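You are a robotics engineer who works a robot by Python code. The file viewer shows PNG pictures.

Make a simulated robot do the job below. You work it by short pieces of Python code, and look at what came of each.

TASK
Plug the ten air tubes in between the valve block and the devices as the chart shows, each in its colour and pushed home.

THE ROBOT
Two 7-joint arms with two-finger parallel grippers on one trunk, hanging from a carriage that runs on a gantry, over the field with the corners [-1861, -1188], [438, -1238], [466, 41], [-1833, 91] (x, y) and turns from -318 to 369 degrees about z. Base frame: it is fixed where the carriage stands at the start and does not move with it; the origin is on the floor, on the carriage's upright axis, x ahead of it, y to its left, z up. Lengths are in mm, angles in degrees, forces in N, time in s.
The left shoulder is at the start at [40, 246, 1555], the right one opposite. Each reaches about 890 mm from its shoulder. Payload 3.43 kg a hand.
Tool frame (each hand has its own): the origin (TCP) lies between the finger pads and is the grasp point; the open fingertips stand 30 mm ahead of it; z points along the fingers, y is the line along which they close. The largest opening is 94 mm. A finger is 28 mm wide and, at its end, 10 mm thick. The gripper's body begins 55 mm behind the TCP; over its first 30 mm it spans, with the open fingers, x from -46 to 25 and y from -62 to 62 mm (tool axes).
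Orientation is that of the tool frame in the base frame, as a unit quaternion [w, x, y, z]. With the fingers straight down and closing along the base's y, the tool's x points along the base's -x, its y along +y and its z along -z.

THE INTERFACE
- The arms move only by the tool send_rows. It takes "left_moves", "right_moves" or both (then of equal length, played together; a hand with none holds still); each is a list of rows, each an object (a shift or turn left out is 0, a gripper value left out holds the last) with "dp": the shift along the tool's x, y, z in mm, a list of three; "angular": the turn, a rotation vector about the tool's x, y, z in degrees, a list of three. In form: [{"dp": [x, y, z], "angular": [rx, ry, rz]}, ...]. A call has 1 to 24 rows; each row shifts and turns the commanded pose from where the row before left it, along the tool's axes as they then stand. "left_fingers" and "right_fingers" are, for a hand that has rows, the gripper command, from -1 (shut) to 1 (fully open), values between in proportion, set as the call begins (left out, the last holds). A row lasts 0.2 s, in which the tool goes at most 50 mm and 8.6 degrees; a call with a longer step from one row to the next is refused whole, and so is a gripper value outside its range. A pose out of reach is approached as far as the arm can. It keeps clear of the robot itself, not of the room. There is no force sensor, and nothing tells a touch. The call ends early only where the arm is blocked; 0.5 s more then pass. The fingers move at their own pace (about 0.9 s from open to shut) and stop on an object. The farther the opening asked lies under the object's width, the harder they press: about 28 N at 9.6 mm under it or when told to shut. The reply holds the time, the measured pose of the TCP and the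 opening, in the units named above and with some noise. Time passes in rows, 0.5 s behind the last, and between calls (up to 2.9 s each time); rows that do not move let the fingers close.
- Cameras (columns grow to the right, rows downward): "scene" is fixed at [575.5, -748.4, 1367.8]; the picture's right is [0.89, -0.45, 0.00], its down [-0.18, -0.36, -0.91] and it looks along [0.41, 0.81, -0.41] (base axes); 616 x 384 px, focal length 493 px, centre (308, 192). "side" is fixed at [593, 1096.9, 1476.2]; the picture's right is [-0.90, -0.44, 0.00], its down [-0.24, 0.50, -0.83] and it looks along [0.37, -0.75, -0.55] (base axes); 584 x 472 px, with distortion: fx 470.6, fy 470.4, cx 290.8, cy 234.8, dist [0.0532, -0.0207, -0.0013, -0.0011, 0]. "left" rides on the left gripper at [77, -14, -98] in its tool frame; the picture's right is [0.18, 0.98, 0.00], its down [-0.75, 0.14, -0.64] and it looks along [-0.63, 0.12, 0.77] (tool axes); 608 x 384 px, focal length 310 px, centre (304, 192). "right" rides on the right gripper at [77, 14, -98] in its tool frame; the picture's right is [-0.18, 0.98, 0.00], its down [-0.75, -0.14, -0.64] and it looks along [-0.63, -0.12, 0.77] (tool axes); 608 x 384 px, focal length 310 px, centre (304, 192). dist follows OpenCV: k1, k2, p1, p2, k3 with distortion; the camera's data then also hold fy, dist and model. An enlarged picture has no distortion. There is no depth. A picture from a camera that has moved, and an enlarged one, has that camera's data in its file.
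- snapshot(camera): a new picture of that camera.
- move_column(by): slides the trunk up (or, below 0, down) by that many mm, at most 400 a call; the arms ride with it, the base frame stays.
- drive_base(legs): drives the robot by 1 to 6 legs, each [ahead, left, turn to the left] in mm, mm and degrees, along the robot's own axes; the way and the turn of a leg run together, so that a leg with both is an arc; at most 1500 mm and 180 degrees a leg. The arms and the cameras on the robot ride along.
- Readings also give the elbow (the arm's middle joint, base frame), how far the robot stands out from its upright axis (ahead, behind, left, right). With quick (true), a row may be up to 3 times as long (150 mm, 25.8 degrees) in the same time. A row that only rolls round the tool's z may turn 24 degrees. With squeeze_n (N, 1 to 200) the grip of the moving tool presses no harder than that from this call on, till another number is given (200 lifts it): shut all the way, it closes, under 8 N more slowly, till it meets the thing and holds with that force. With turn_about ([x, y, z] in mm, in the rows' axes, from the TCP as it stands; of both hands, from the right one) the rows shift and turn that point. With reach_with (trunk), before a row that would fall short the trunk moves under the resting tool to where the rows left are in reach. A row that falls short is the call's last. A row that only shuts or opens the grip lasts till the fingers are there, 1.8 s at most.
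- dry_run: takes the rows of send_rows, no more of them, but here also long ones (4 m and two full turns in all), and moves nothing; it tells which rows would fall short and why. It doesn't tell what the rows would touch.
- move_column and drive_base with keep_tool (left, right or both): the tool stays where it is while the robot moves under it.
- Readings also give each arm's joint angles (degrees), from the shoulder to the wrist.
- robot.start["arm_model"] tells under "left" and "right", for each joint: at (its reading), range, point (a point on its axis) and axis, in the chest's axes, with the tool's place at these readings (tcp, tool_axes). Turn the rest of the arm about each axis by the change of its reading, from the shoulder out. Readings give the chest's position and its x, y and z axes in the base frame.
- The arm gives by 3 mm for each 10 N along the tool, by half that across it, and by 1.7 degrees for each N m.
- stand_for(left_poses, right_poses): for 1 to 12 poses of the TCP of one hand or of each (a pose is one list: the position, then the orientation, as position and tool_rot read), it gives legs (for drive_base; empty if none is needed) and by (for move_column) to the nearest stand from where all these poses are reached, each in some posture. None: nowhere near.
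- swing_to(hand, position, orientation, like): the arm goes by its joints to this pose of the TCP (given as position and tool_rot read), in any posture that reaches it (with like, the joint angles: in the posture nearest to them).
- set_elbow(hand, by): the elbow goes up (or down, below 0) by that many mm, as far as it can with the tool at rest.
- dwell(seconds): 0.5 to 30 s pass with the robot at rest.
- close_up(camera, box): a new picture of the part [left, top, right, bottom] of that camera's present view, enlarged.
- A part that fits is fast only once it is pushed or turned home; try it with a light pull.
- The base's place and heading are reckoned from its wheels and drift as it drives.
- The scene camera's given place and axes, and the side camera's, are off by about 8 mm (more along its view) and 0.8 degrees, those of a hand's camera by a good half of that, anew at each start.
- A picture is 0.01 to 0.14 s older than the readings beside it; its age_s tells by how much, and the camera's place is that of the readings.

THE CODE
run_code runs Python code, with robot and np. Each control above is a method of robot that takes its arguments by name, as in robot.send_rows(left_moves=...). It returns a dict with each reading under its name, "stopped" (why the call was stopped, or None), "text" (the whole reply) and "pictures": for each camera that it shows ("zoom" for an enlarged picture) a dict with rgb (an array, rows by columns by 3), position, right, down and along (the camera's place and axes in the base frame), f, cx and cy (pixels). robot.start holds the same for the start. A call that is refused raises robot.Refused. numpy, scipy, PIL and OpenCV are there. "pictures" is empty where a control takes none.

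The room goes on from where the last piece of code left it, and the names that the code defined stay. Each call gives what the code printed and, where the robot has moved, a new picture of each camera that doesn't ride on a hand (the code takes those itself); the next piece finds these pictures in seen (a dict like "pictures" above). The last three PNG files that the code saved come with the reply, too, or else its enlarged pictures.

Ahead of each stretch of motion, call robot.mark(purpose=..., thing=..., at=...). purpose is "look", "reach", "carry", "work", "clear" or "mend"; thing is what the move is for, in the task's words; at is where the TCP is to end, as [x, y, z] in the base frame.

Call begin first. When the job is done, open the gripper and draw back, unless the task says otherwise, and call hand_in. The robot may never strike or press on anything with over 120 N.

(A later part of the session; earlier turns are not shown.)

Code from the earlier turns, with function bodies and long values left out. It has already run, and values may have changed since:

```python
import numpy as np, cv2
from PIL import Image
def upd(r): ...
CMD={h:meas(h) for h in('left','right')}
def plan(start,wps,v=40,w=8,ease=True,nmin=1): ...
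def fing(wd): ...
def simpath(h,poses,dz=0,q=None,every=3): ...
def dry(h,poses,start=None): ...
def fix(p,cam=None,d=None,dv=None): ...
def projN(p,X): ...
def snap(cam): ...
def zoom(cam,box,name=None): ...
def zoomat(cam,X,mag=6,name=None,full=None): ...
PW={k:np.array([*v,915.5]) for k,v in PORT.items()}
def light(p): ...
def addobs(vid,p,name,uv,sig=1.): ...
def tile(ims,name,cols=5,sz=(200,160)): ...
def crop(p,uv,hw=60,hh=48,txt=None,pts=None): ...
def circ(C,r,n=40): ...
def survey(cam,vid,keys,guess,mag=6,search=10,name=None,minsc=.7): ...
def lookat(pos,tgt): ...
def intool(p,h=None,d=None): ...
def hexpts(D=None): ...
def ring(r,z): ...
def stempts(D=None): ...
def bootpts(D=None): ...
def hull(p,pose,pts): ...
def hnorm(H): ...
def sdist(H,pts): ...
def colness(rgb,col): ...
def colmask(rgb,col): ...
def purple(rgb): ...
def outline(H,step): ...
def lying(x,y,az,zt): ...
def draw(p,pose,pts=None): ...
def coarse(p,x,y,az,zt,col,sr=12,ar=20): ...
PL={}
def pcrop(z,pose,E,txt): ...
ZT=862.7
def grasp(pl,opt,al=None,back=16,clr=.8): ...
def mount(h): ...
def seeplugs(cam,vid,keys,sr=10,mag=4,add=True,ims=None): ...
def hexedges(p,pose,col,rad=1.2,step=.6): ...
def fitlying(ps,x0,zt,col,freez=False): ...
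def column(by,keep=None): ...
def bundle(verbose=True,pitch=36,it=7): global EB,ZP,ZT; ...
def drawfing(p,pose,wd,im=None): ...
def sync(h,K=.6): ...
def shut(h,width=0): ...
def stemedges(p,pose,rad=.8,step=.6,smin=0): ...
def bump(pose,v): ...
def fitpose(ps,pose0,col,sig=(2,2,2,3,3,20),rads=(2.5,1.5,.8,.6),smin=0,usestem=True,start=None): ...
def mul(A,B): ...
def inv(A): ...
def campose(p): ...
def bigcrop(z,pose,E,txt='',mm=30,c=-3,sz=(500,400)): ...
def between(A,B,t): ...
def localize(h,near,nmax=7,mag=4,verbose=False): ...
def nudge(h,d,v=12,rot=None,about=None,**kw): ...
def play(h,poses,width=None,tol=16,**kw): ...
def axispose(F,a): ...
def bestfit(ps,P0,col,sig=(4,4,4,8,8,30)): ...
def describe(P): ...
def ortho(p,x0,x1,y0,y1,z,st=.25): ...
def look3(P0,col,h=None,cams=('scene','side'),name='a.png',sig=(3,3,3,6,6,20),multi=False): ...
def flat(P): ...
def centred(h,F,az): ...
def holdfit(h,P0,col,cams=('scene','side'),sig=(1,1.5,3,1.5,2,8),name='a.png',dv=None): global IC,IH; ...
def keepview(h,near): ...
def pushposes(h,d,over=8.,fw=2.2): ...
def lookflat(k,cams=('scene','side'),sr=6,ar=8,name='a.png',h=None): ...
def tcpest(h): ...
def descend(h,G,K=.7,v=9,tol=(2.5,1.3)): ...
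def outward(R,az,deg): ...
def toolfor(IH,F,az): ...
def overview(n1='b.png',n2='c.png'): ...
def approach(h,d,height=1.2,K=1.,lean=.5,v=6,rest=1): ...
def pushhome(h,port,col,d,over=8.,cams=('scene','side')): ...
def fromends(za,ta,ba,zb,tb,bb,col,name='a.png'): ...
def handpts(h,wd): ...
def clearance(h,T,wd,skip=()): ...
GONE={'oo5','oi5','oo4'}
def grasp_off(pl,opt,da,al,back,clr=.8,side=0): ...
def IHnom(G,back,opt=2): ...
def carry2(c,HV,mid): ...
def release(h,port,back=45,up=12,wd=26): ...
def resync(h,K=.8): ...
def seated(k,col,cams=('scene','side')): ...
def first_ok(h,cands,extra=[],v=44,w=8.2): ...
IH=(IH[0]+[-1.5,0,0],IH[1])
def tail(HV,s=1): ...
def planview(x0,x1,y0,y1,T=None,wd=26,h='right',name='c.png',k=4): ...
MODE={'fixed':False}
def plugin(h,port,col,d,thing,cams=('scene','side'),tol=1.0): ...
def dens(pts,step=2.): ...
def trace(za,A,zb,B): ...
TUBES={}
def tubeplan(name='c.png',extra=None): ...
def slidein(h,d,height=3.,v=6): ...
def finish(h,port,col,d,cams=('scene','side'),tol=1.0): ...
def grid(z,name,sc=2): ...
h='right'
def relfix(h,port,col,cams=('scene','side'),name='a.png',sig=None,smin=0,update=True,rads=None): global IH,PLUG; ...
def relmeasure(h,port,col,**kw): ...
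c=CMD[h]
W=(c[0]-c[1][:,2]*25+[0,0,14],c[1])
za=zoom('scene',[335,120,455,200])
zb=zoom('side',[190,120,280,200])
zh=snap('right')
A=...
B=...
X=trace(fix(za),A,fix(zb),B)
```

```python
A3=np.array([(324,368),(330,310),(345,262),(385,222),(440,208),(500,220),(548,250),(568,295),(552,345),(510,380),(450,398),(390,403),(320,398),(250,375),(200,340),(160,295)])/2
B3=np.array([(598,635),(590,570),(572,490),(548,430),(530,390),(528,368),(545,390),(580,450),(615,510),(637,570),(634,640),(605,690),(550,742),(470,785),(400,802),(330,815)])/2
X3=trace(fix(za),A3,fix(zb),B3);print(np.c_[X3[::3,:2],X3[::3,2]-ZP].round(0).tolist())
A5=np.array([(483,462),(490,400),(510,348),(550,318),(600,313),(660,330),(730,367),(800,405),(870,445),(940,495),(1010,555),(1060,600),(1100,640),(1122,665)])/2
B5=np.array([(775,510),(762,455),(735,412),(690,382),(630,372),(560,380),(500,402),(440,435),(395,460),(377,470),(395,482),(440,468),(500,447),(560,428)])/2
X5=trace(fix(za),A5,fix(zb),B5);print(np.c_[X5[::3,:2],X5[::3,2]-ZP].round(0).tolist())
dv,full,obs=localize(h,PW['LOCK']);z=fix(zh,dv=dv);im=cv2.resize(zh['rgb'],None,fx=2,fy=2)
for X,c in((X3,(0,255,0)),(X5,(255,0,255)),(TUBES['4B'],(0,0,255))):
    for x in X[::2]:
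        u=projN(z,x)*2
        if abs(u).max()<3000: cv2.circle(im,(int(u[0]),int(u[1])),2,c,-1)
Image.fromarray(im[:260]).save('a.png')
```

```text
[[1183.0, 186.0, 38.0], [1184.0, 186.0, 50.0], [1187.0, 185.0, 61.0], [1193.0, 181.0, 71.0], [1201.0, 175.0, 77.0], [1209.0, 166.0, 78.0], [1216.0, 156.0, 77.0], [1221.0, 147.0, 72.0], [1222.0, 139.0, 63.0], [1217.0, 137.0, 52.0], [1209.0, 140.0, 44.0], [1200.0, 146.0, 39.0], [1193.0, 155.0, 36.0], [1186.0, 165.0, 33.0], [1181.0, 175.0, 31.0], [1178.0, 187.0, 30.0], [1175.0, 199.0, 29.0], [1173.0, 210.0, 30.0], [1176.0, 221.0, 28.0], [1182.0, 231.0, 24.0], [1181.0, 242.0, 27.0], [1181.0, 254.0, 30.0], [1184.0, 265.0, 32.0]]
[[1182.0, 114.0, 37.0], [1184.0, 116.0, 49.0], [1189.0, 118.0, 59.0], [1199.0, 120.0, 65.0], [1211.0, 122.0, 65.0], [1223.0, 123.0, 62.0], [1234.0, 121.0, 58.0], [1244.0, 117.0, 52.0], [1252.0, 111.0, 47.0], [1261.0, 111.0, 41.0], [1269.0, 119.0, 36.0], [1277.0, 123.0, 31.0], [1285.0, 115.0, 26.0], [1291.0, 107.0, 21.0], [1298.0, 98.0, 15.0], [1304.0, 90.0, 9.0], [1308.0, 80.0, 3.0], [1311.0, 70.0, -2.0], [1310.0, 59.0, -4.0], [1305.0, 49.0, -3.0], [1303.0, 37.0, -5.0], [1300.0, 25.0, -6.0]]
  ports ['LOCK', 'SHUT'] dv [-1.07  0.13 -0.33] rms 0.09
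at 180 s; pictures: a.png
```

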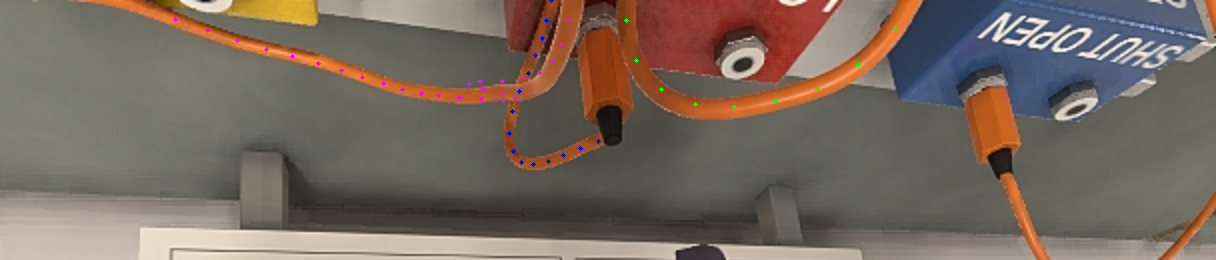

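```python
TUBES['3B_new']=X3;TUBES['5B_new']=X5
def Rv(az,t):
    a,t=np.radians(az),np.radians(t);z=np.array([np.sin(t)*np.cos(a),np.sin(t)*np.sin(a),-np.cos(t)]);y=np.array([-np.sin(a),np.cos(a),0]);return np.c_[np.cross(y,z),y,z]
def tipat(Q,R,d=24): return (np.array(Q,float)-R[:,2]*d,R)
Q=np.array([1154.5,143.2,919.])
R0=Rv(-6,0);G=tipat(Q,R0,24.5);H=(G[0]+[0,0,88],R0)
print(clearance(h,G,16))
ps=plan(CMD[h],[H,(G[0]+[0,0,22],R0)],v=25);print(len(ps),dry(h,ps+[G]))
L1=tipat([1165,134,1030],Rv(-6,3));L2=tipat([1235,128,1055],Rv(-3,10));L3=tipat([1295,126,1030],Rv(0,18));L4=tipat([1322,122,985],Rv(5,22))
p2=plan(G,[(G[0]+[0,0,40],R0),L1,L2,L3,L4],v=22);print(len(p2),dry(h,ps[-1:]+[G]+p2[1::2]+[L4]))
print(clearance(h,L4,16))
for L in (L1,L2,L3,L4): q=L[0]+24*L[1][:,2];print(np.linalg.norm(q-[1183,150,954]),np.linalg.norm(q-[1285,157,954]))
```

```text
tip- 6 valve; finger- 7 5B; tip+ 5 4B; finger+ 4 4B; body 45 4B; box 45 4B; wrist 100 4B; camera 121 valve
10 every row is in reach
15 every row is in reach
tip- 50 UNLOCK; finger- 64 UNLOCK; tip+ 32 UNLOCK; finger+ 49 UNLOCK; body 96 UNLOCK; box 117 UNLOCK; wrist 149 UNLOCK; camera 96 5B
79.724525711979 143.8923208513922
115.71084650973737 116.37009925234231
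137.46272221951665 82.68615361715648
145.14131045295133 59.62382074305537
at 180 s; pictures: scene, side
```

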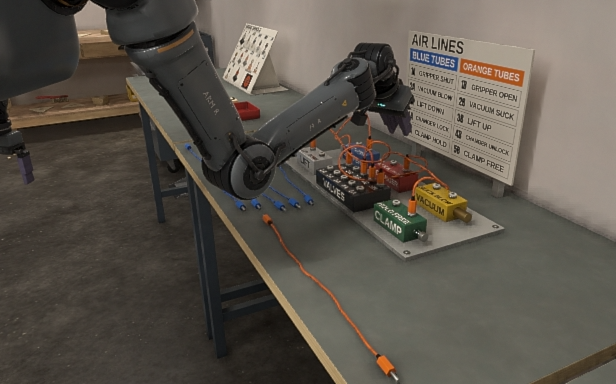

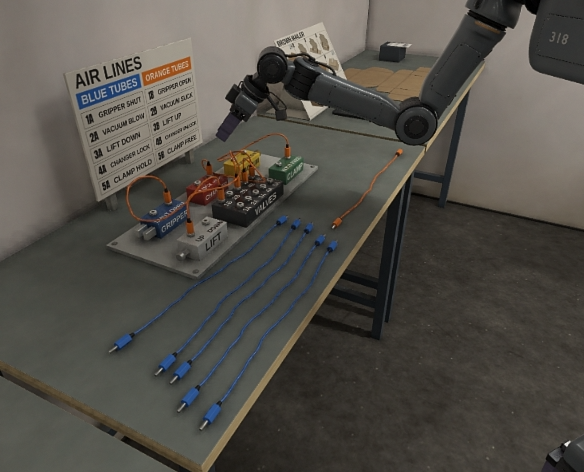

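```python
Q=np.array([1153.7,143.2,919.]);G=tipat(Q,R0,24.5);H=(G[0]+[2,0,92],R0)
robot.mark(purpose='mend',thing='slack of the 4B tube, lying over 3A and 4A',at=G[0].round(1).tolist())
ps=plan(CMD[h],[H,(G[0]+[0,0,55],R0),(G[0]+[0,0,20],R0)],v=24)
r=play(h,ps+[ps[-1]],width=15)
print(tcpest(h)-CMD[h][0])
zs=[zoomat('scene',Q+[0,0,20],6),zoomat('side',Q+[0,0,20],6),zoomat(h,Q+[0,0,5],2.5)]
tile([z['rgb'] for z in zs],'a.png',3,(560,400))
```

```text
right t 182.1 at [1152.1  142.4  965.4] err [-1.6 -0.8  1.9] rot [0.22, -0.13, -0.07] w 15.1 q [22.9, 12.5, 23.2, 78.6, 7.1, -104.4, 26.0]
[-1.75 -0.84  2.29]
at 182 s; pictures: scene, side, a.png
```

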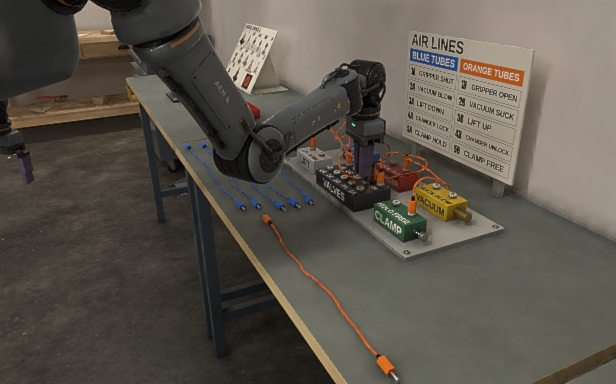

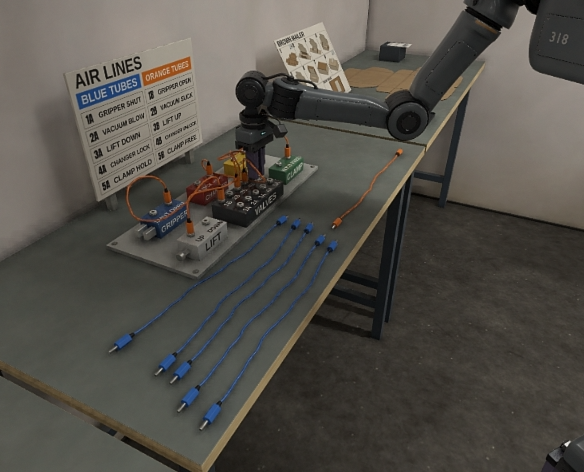

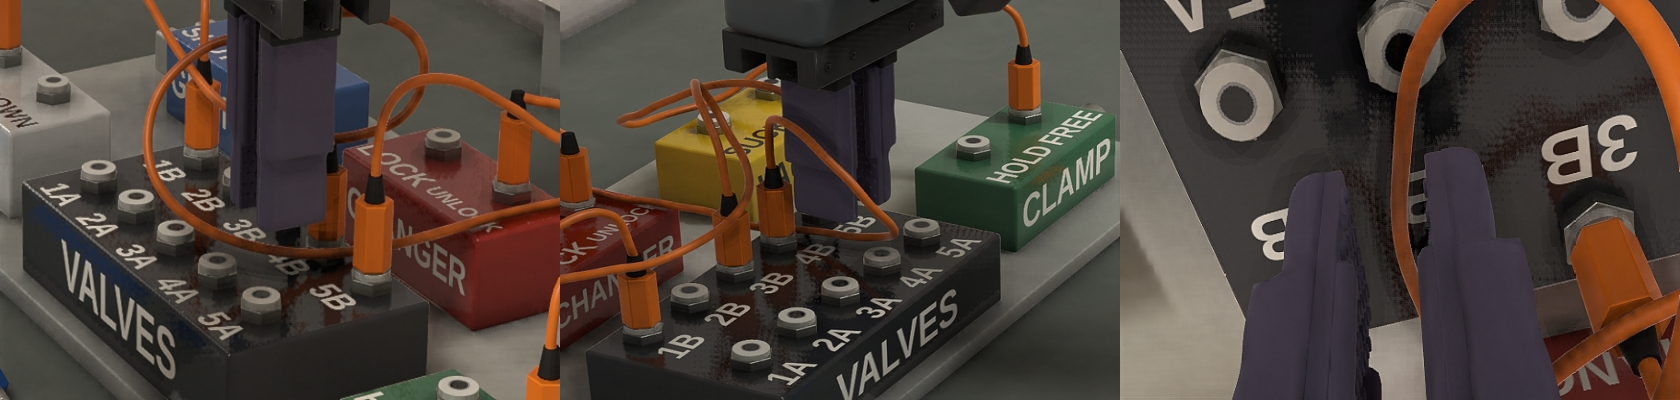

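```python
z=fix(zs[2]);im=z['rgb'].copy()
for x in TUBES['4B'][38:56]:
    u=projN(z,x);cv2.circle(im,(int(u[0]),int(u[1])),2,(0,255,0),-1)
Image.fromarray(im).save('b.png')
resync(h,.6)
r=play(h,plan(CMD[h],[(G[0]+[0,0,5],R0),G],v=9));e=tcpest(h)-G[0];print(e)
if abs(e[1])<3 and e[2]<2.2:
    r=upd(robot.send_rows(right_moves=[{'dp':[0,0,0],'angular':[0,0,0]}],right_fingers=-1,squeeze_n=3));print(r['t'],r['right_width'])
zs=[zoomat('scene',Q+[0,0,20],6),zoomat('side',Q+[0,0,20],6),zoomat(h,Q+[0,0,5],2.5)]
tile([z['rgb'] for z in zs],'a.png',3,(560,400))
```

```text
right t 183.3 at [1153.6  142.2  941.7] err [-0.1 -1.  -1.8] rot [0.22, -0.13, -0.07] w 15.1 q [22.7, 12.0, 23.5, 75.4, 7.1, -100.8, 25.8]
[-0.25 -0.29 -1.61]
184.4 3.2
at 184 s; pictures: scene, side, b.png, a.png
```

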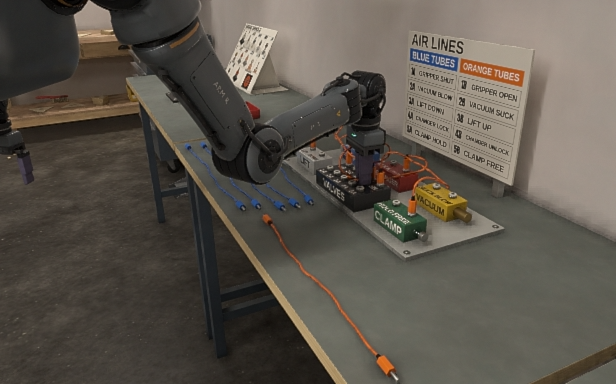

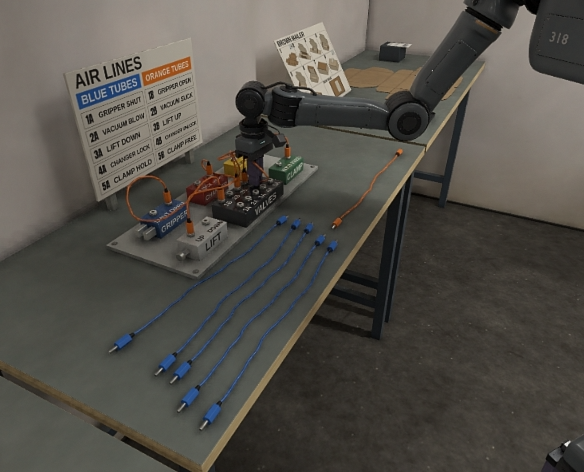

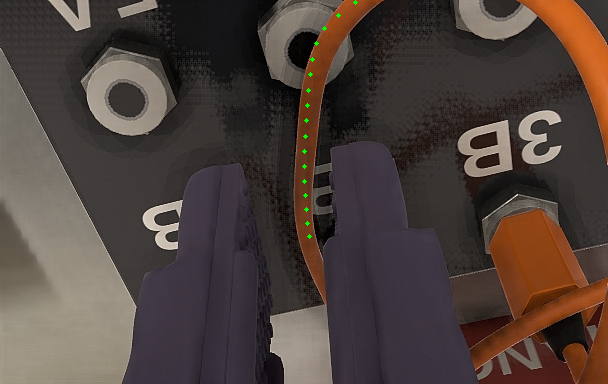

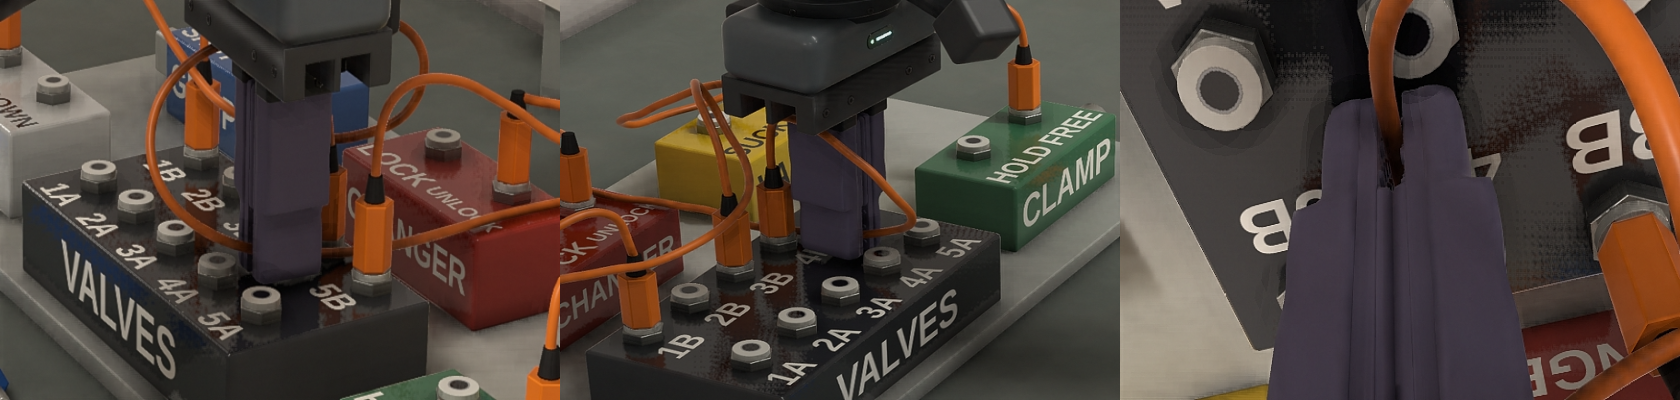

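```python
L1=tipat([1160,132,1025],Rv(-6,3));L2=tipat([1240,128,1055],Rv(-3,10))
robot.mark(purpose='mend',thing='slack of the 4B tube, laid behind the changer',at=L4[0].round(1).tolist())
r=play(h,plan(CMD[h],[(G[0]+[-1,-4,35],R0),L1,L2],v=20))
zoom('scene',[320,90,470,210],'b.png');zoom('side',[170,90,290,210],'c.png')
```

```text
right t 187.1 at [1237.2  129.3 1077.9] err [ 1.36  1.08 -0.74] rot [-0.07, -0.21, -0.23] w 3.9 q [33.1, 21.9, 20.6, 75.9, 4.2, -105.6, 23.2]
at 187 s; pictures: scene, side, b.png, c.png
```

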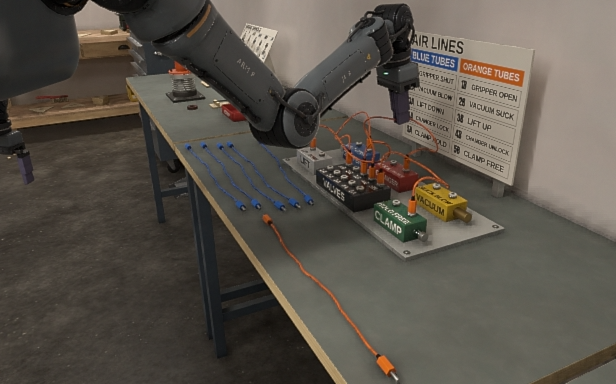

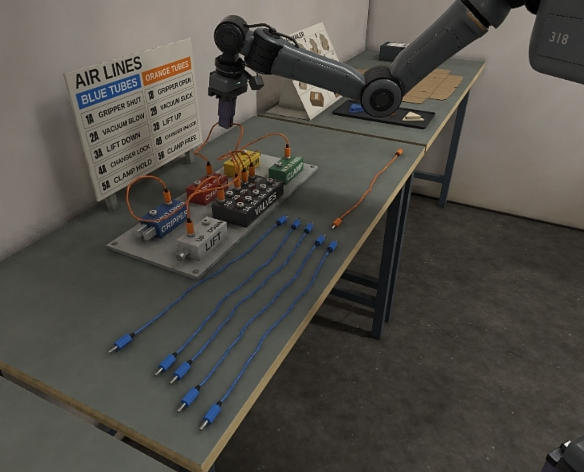

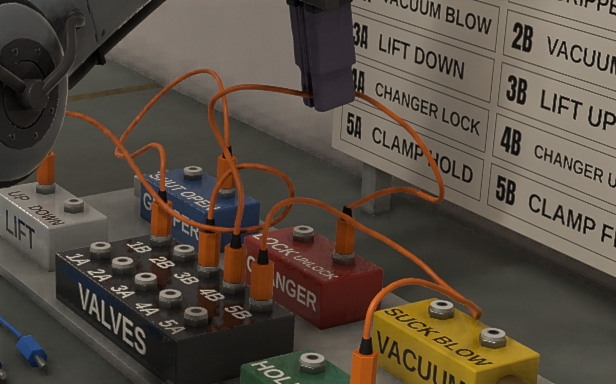

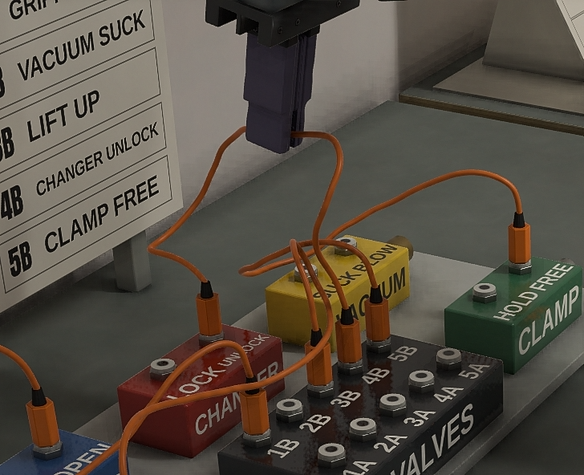

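```python
r=play(h,plan(CMD[h],[L3,L4],v=20))
zoom('scene',[320,90,470,210],'a.png')
r=upd(robot.send_rows(right_moves=[{'dp':[0,0,0],'angular':[0,0,0]}],right_fingers=fing(26),squeeze_n=200));print(r['t'],r['right_width'])
zoom('scene',[320,90,470,210],'b.png');zoom('side',[170,90,290,210],'c.png')
```

```text
right t 189.1 at [1313.   123.5 1005.5] err [-0.04  2.28 -1.75] rot [-0.03, -0.17, 0.02] w 3.9 q [34.5, 24.6, 21.0, 58.5, -0.2, -78.4, 18.0]
189.9 25.6
at 190 s; pictures: scene, side, a.png, b.png, c.png
```

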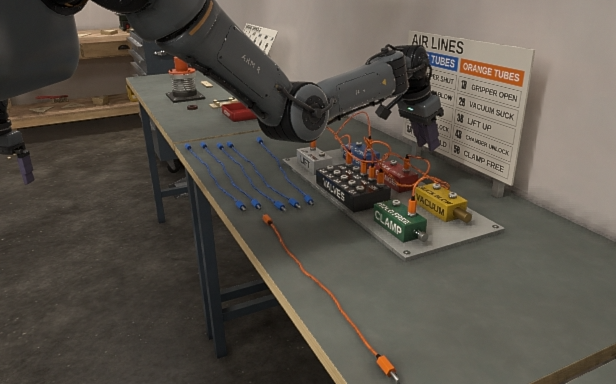

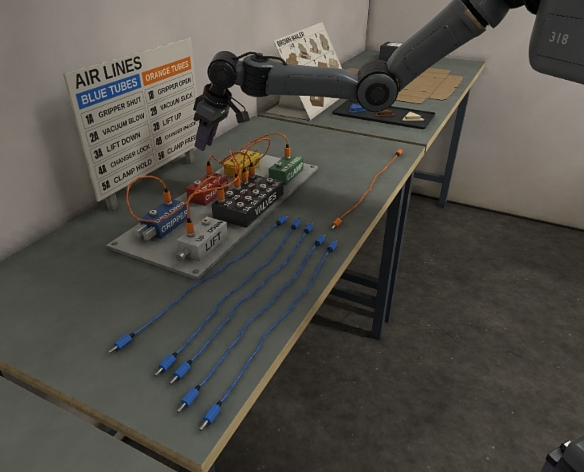

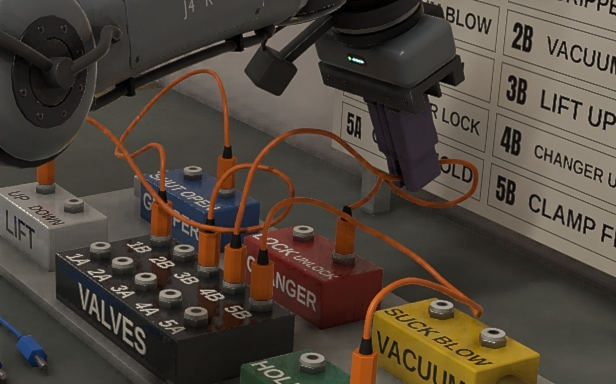

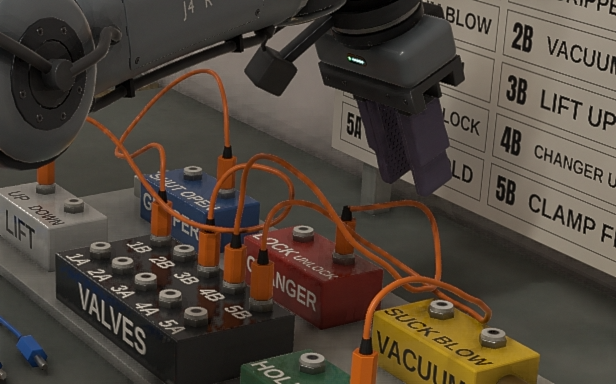

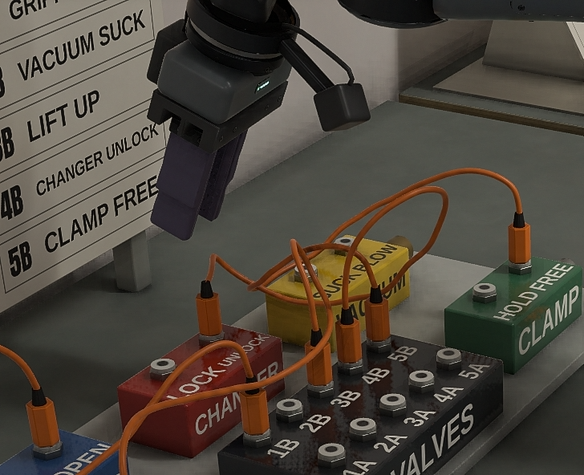

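```python
za=zoom('scene',[355,125,460,205]);zb=zoom('side',[195,115,295,195])
grid(za,'a.png');grid(zb,'b.png');zh=snap('right');grid(zh,'c.png')
```

```text
at 190 s; pictures: a.png, b.png, c.png
```

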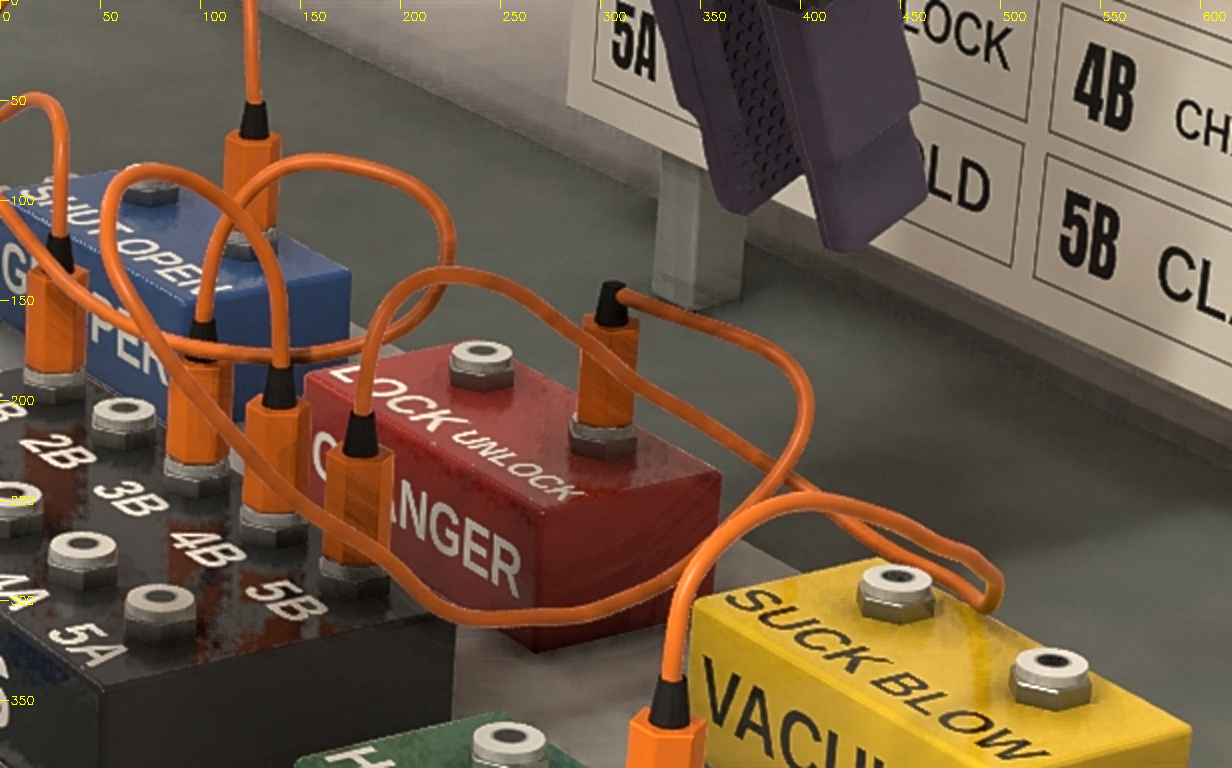

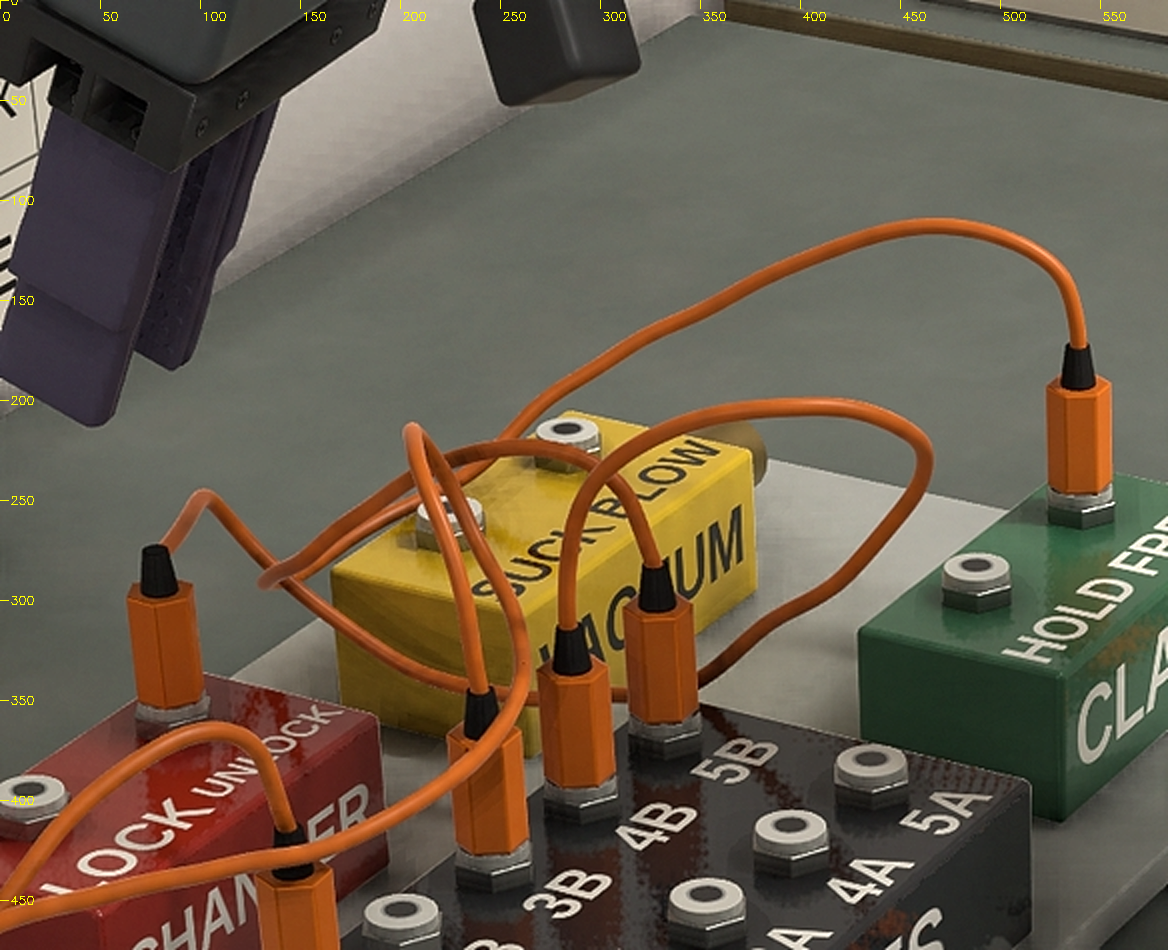

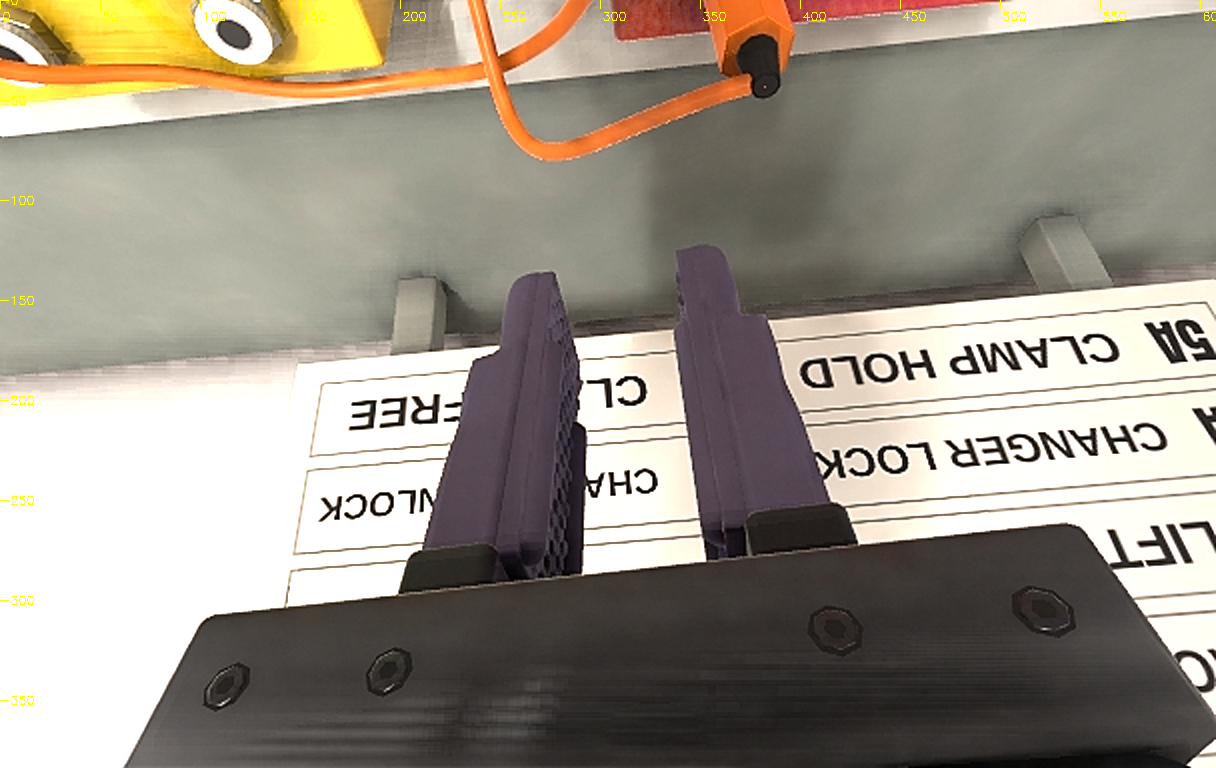

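```python
MODE['nohand']=False
lookflat('oi2',name='a.png');lookflat('oo2',name='b.png')
print(GONE,PL)
```

```text
scene [919.08 173.63  87.79] 0.88
  side [919.08 173.63  87.79] 0.85
oi2 [919.08 173.72  87.73 859.68] moved [-0.    0.09 -0.06] 0.18
  scene [ 894.99 -335.75  -92.64] 0.9
  side [ 894.99 -335.75  -92.64] 0.78
oo2 [ 894.99 -335.74  -92.56  859.6 ] moved [-0.    0.01  0.08] 0.24
{'oi5', 'oi3', 'oo4', 'oo3', 'oi4', 'oi1', 'oo1', 'oo5'} {'bi1': array([891.22, 246.52, -89.85]), 'bi2': array([925.71, 236.68, -91.41]), 'bi3': array([971.58, 200.79, -85.59]), 'bi4': array([1006.89,  198.09,  -86.92]), 'bi5': array([1042.88,  197.28,  -97.85]), 'bo1': array([889.48, 756.46,  90.07]), 'bo2': array([936.68, 746.48,  88.8 ]), 'bo3': array([979.38, 709.87,  88.78]), 'bo4': array([1011.43,  706.35,   89.31]), 'bo5': array([1111.06,  702.6 ,   82.44]), 'oi1': array([844.25, 119.27, 169.43]), 'oi2': array([919.08, 173.72,  87.73]), 'oi3': array([953.54, 185.68, 140.16]), 'oi4': array([999.94, 172.29, 133.69]), 'oi5': array([1048.31,  131.19,   98.72]), 'oo1': array([ 859.67, -362.61,  -92.2 ]), 'oo2': array([ 894.99, -335.74,  -92.56]), 'oo3': array([ 935.36, -383.15,  -93.9 ]), 'oo4': array([ 972.64, -361.33,  -94.08]), 'oo5': array([1126.52, -372.44,  -81.06])}
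at 190 s; pictures: a.png, b.png
```

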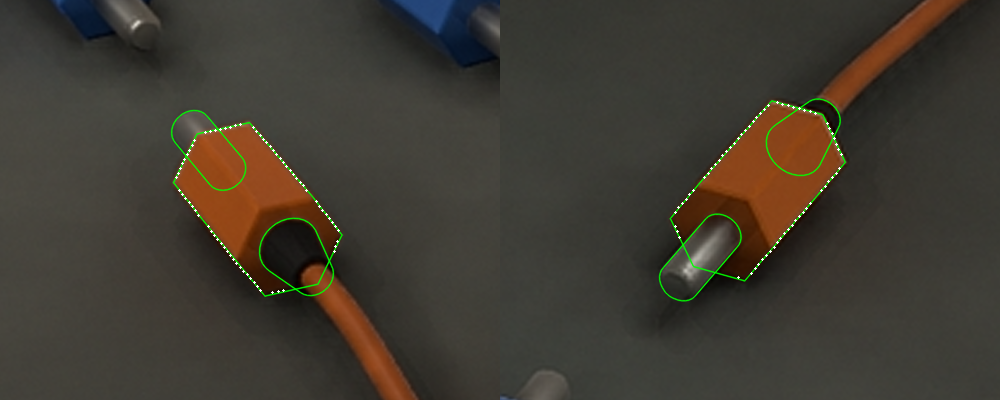

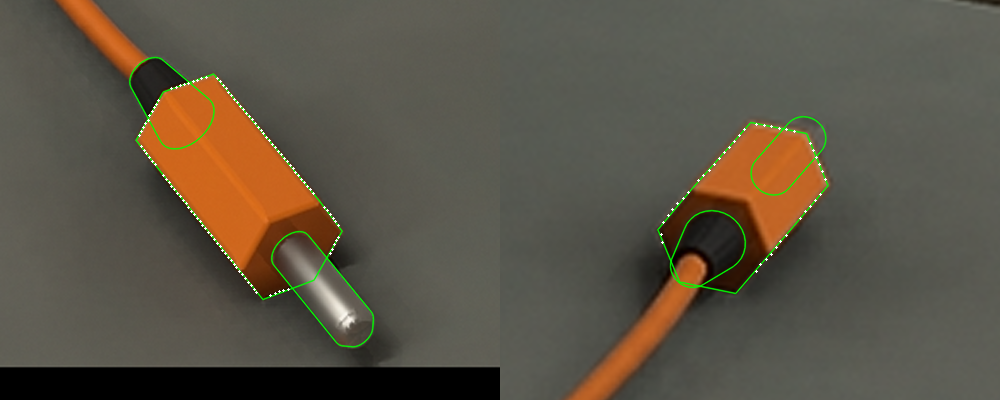

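```python
G=grasp(PL['oi2'],2,al=46,back=20);print(G[0],clearance(h,G,28,skip=('oi2',)))
IHn=IHnom(G,20,2)
for az in (-15,-8,0,8,15):
    T=toolfor(IHn,PW['2B'],az);print(az,clearance(h,T,15),'|',clearance(h,T,25))
H=(G[0]+[0,0,22],G[1]);c=CMD[h]
cands=[[(c[0]+[-25,0,55],c[1]),(np.array([1130,125,1090.]),between(c,H,.45)),(H[0]+[25,0,70],between(c,H,.95)),H]]
ps=first_ok(h,cands,[G],v=40)
HV=toolfor(IHn,PW['2B']+[-22,0,24],0)
p2=plan(G,[(G[0]+[0,0,50],G[1]),(np.array([1030,200,1060.]),between(G,HV,.6)),(HV[0]+[-30,0,40],HV[1]),HV],v=40)
print(len(p2));print(dry(h,ps[2::3]+[G]+p2[1::2]+[HV]))
q=simpath(h,ps+[G]+p2)
```

```text
[917.82 141.89 891.42] tip- 32 bi3; finger- 21 table; tip+ 50 bi2; finger+ 21 table; body 52 table; box 88 table; wrist 82 table; camera 22 table
-15 tip- 10 1B; finger- 10 1B; tip+ 9 3B; finger+ 21 3B; body 60 1B; box 49 valve; wrist 100 valve; camera 119 3B | tip- 5 1B; finger- 7 1B; tip+ 5 3B; finger+ 20 3B; body 60 1B; box 49 valve; wrist 100 valve; camera 119 3B
-8 tip- 11 valve; finger- 12 1B; tip+ 10 3B; finger+ 18 3B; body 63 1B; box 50 valve; wrist 102 valve; camera 118 3B | tip- 6 1B; finger- 9 1B; tip+ 5 3B; finger+ 16 3B; body 63 1B; box 50 valve; wrist 102 valve; camera 118 3B
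0 tip- 11 valve; finger- 16 1B; tip+ 10 3B; finger+ 14 3B; body 64 valve; box 50 valve; wrist 104 valve; camera 117 3B | tip- 6 1B; finger- 13 1B; tip+ 5 3B; finger+ 12 3B; body 64 valve; box 50 valve; wrist 104 valve; camera 117 3B
8 tip- 10 1B; finger- 19 1B; tip+ 10 3B; finger+ 11 3B; body 61 4B; box 50 valve; wrist 102 valve; camera 117 3B | tip- 5 1B; finger- 17 1B; tip+ 5 3B; finger+ 8 3B; body 61 4B; box 50 valve; wrist 102 valve; camera 117 3B
15 tip- 10 1B; finger- 23 1B; tip+ 9 3B; finger+ 9 3B; body 55 4B; box 49 valve; wrist 100 valve; camera 116 3B | tip- 5 1B; finger- 21 1B; tip+ 4 3B; finger+ 7 3B; body 55 4B; box 49 valve; wrist 100 valve; camera 116 3B
0 15 every row is in reach
19
every row is in reach
0 0.0 [ 33.  24.  22.  64.  -1. -83.  18.] [ 904.  -21. 1149.]
3 0.0 [ 25.  12.  36.  92. -10. -94.   4.] [ 836.   -4. 1101.]
6 0.0 [  27.  -13.   55.  115.  -17. -100.  -29.] [ 730.   84. 1097.]
9 0.0 [  13.  -20.   40.  125.   47. -104.  -97.] [ 651.   51. 1075.]
12 6.3 [   5.  -20.   35.  117.   81. -112. -147.] [ 621.   18. 1066.]
15 29.0 [  10.  -20.   47.  101.   81. -112. -164.] [ 641.   37. 1070.]
18 0.2 [   1.  -20.   30.  120.   76. -109. -150.] [ 609.    5. 1064.]
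21 0.0 [  -2.   -8.   16.  125.   47. -106. -123.] [ 650.  -43. 1050.]
24 0.0 [   3.    7.    7.  121.   29. -107. -112.] [ 734.  -69. 1054.]
27 0.0 [   7.   17.   -0.  115.   14. -103. -108.] [ 791.  -86. 1070.]
30 0.0 [  10.   29.  -11.  108.   -1.  -95. -101.] [ 845. -113. 1098.]
33 0.0 [ 18.  42. -28.  95. -11. -82. -89.] [ 904. -127. 1145.]
34 0.0 [ 19.  42. -30.  92. -13. -80. -86.] [ 909. -124. 1150.]
at 190 s; pictures: scene, side
```

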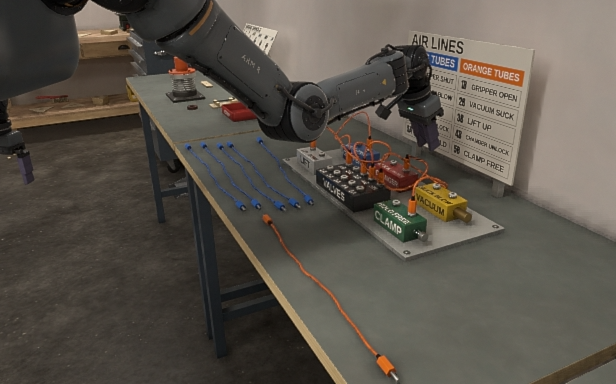

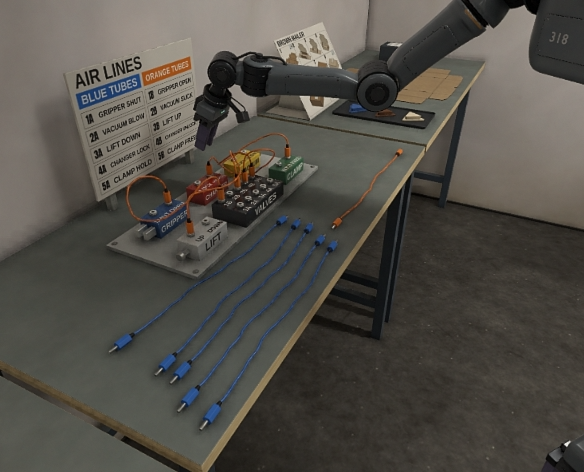

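```python
for dz in (60,100):
    c=(CMD[h][0]+[0,0,dz],CMD[h][1])
    pp=plan(c,[(np.array([1130,125,1080.]),between(c,H,.45)),(H[0]+[25,0,70],between(c,H,.95)),H],v=40)
    print(dz);q=simpath(h,pp+[G]+p2,dz=dz,every=5)
```

```text
60
0 0.0 [ 29.  21.  26.  69.  -4. -81.  15.] [ 883.  -25. 1189.]
5 0.0 [ 27. -17.  65. 109. -35. -91. -22.] [ 709.   89. 1156.]
10 2.4 [  66.  -20.  140.  110.  -81. -107.  -73.] [ 765.  205. 1293.]
15 4.2 [  53.  -20.  138.   96.  -81. -101.  -79.] [ 741.  172. 1234.]
20 62.1 [  67.  -20.  132.  111.  -81. -112. -101.] [ 770.  207. 1301.]
25 0.0 [  4.   2.  18. 111. -28. -95. -81.] [ 719.  -50. 1112.]
30 0.0 [ 14.  38. -22.  97. -30. -84. -68.] [ 885. -125. 1188.]
33 0.0 [ 29.  46. -49.  82. -22. -71. -65.] [ 934. -106. 1235.]
100
0 0.0 [ 29.  21.  26.  68.  -4. -80.  15.] [ 882.  -25. 1229.]
5 0.0 [ 22. -14.  64. 103. -44. -83. -13.] [ 707.   62. 1182.]
10 0.0 [-20.  11.  28. 106. -62. -31.  18.] [ 683. -199. 1168.]
15 0.0 [-24.  22.  10.  95. -44. -15.   9.] [ 717. -241. 1190.]
20 0.0 [-10.  49.  -6. 112. -55. -36.  25.] [ 863. -243. 1259.]
25 0.0 [ 33.  55. -45. 101. -74. -47.  23.] [ 961. -136. 1321.]
30 0.0 [ 47.  48. -69.  86. -62. -64.  -9.] [ 969.  -72. 1328.]
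33 0.0 [ 48.  45. -80.  73. -36. -61. -35.] [ 963.  -58. 1319.]
at 190 s; pictures: none, as the robot has not moved
```

```python
robot.mark(purpose='reach',thing='inner plug of the last orange tube',at=G[0].round(1).tolist())
r=play(h,ps+[ps[-1]],width=28)
print(tcpest(h)-CMD[h][0],r['chest position'])
P=look3(lying(*PL['oi2'],ZT),'o',h=h,sig=(1,1,.5,1,1,4))
```

```text
right t 195.9 at [916.7 142.5 915.1] err [-1.12  0.61  1.68] rot [0.24, -0.0, -0.02] w 27.9 q [-31.4, 48.0, 0.2, 114.3, -30.5, -14.3, 36.5]
[-1.55  1.1   1.09] [448.6, 33.8, 1387.1]
front [919.05 173.58 866.66] h 7.0 az 87.9 pitch 0.5 roll 0.4
  hand camera sees it off by [-0.72  1.55 -0.82]
at 196 s; pictures: scene, side, a.png
```

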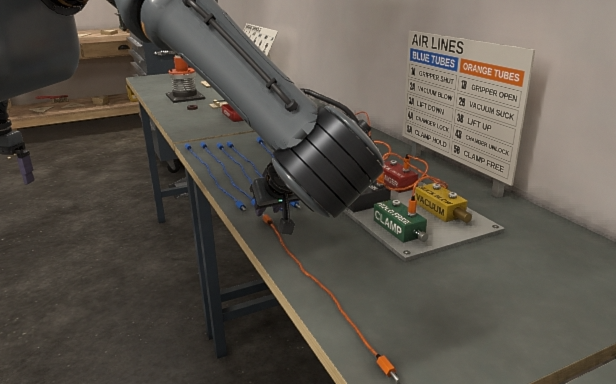

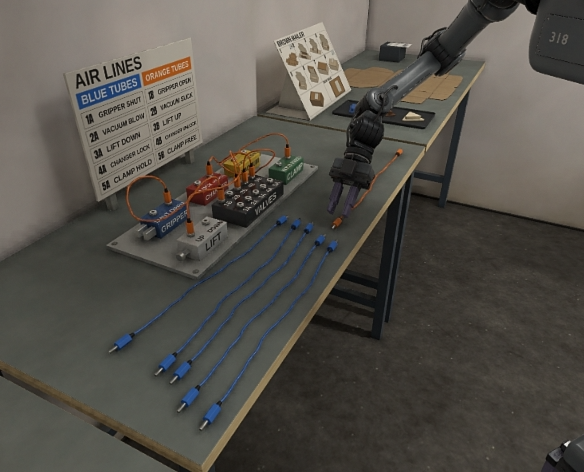

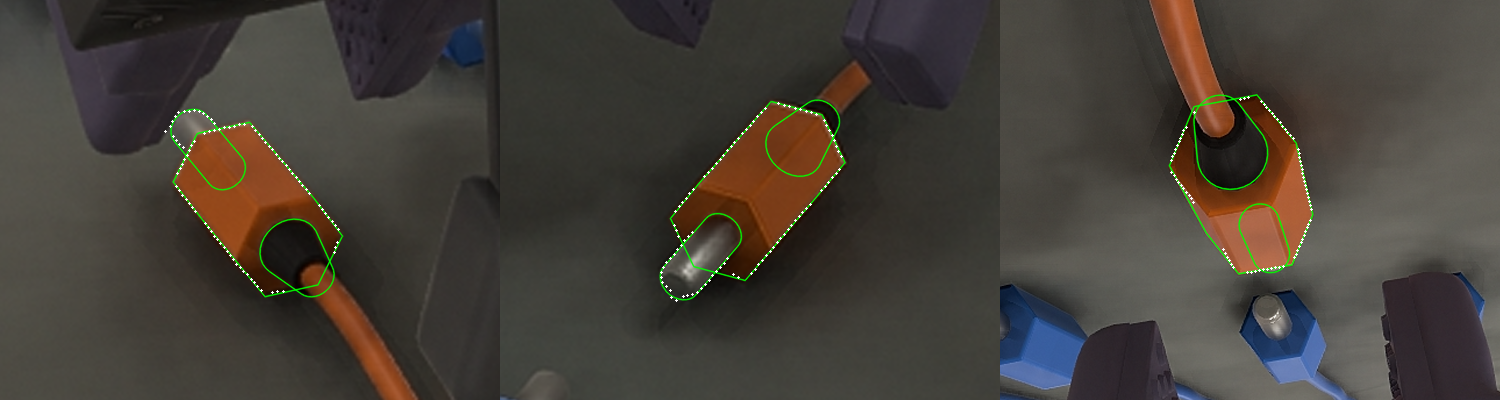

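```python
ok,e=descend(h,G,K=.6)
if ok:
    shut(h);P=holdfit(h,centred(h,lying(*PL['oi2'],ZT)[0],PL['oi2'][2]),'o')
```

```text
right t 197.0 at [919.1 141.1 892. ] err [ 1.28 -0.79  0.58] rot [0.31, -0.08, -0.05] w 27.9 q [-29.7, 46.3, -2.2, 110.1, -29.1, -12.7, 33.2]
  off: along -0.3 side -1.4 up 0.3
grip 197.7 14.6 [ 1.58 -1.29  0.58]
front [919.8  174.76 867.73] h 8.0 az 88.4 pitch 1.1 roll 0.2
  hand view off by [-0.06  0.85 -1.08 -0.21  0.    1.74]
  in tool [-6.04  1.01 41.45] [-0.7   0.01  0.71] -44.74515545138339
at 198 s; pictures: scene, side, a.png
```

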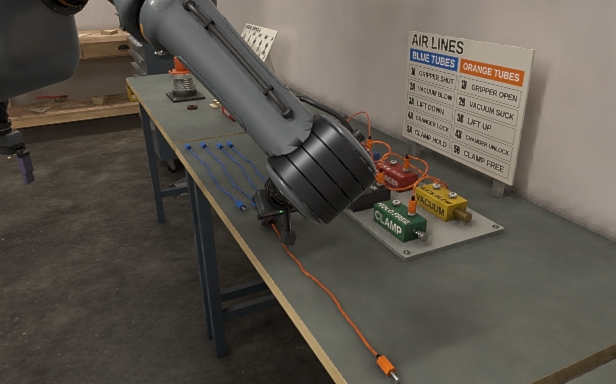

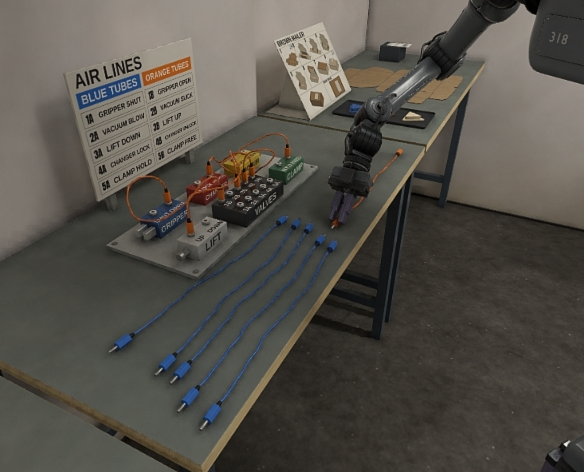

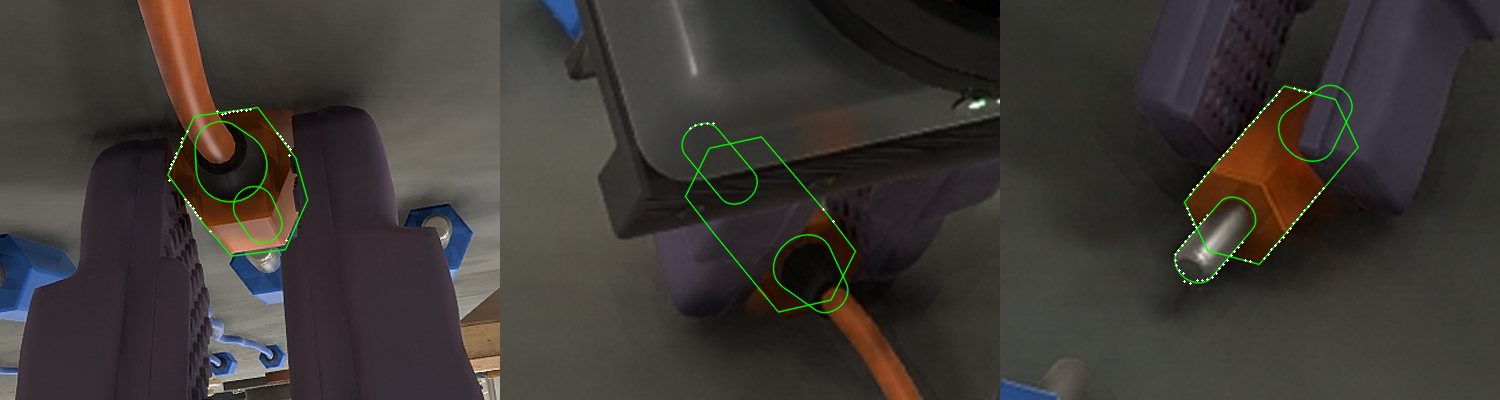

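```python
GONE.add('oi2');c=CMD[h]
HV=toolfor(IH,PW['2B']+[-24,0,24],0)
cands=[[(c[0]+[4,4,50],c[1]),(np.array([1010,195,1015.]),between(c,HV,.62)),(HV[0]+[-32,0,32],HV[1]),HV],
       [(c[0]+[4,4,50],c[1]),(np.array([1030,200,1060.]),between(c,HV,.6)),(HV[0]+[-30,0,40],HV[1]),HV]]
ps=first_ok(h,cands,[toolfor(IH,PW['2B']+[0,0,-8],0)],v=40)
print(min((p+R@(IH[0]+16*IH[1][:,2]))[2] for p,R in ps[3:-3]))
if ps:
    robot.mark(purpose='carry',thing='orange plug to 2B',at=HV[0].round(1).tolist())
    r=play(h,ps+[ps[-1]])
    d=relmeasure(h,'2B','o',sig=(2,2,2,2,2,8),rads=(3,1.5,.8,.6));overview()
```

```text
0 19 every row is in reach
939.3306768180612
right t 202.0 at [1136.6  218.3  973. ] err [ 1.82 -3.83 -2.67] rot [0.11, -0.03, -0.27] w 14.6 q [73.7, 48.4, -103.1, 85.0, -62.3, -53.3, -1.6]
  ports ['4A', '5A', 'DOWN', 'SHUT'] dv [0.37 0.2  1.13] rms 0.25
  hand [-23.37  -7.31   6.44] fixed [-23.03  -2.4    4.88] all [-23.03  -2.46   4.63] shift [-0.74  0.28  1.78 -0.08 -0.04 -2.62] [40, 43, 38] lean [0.03 0.07]
at 202 s; pictures: scene, side, a.png, b.png, c.png
```

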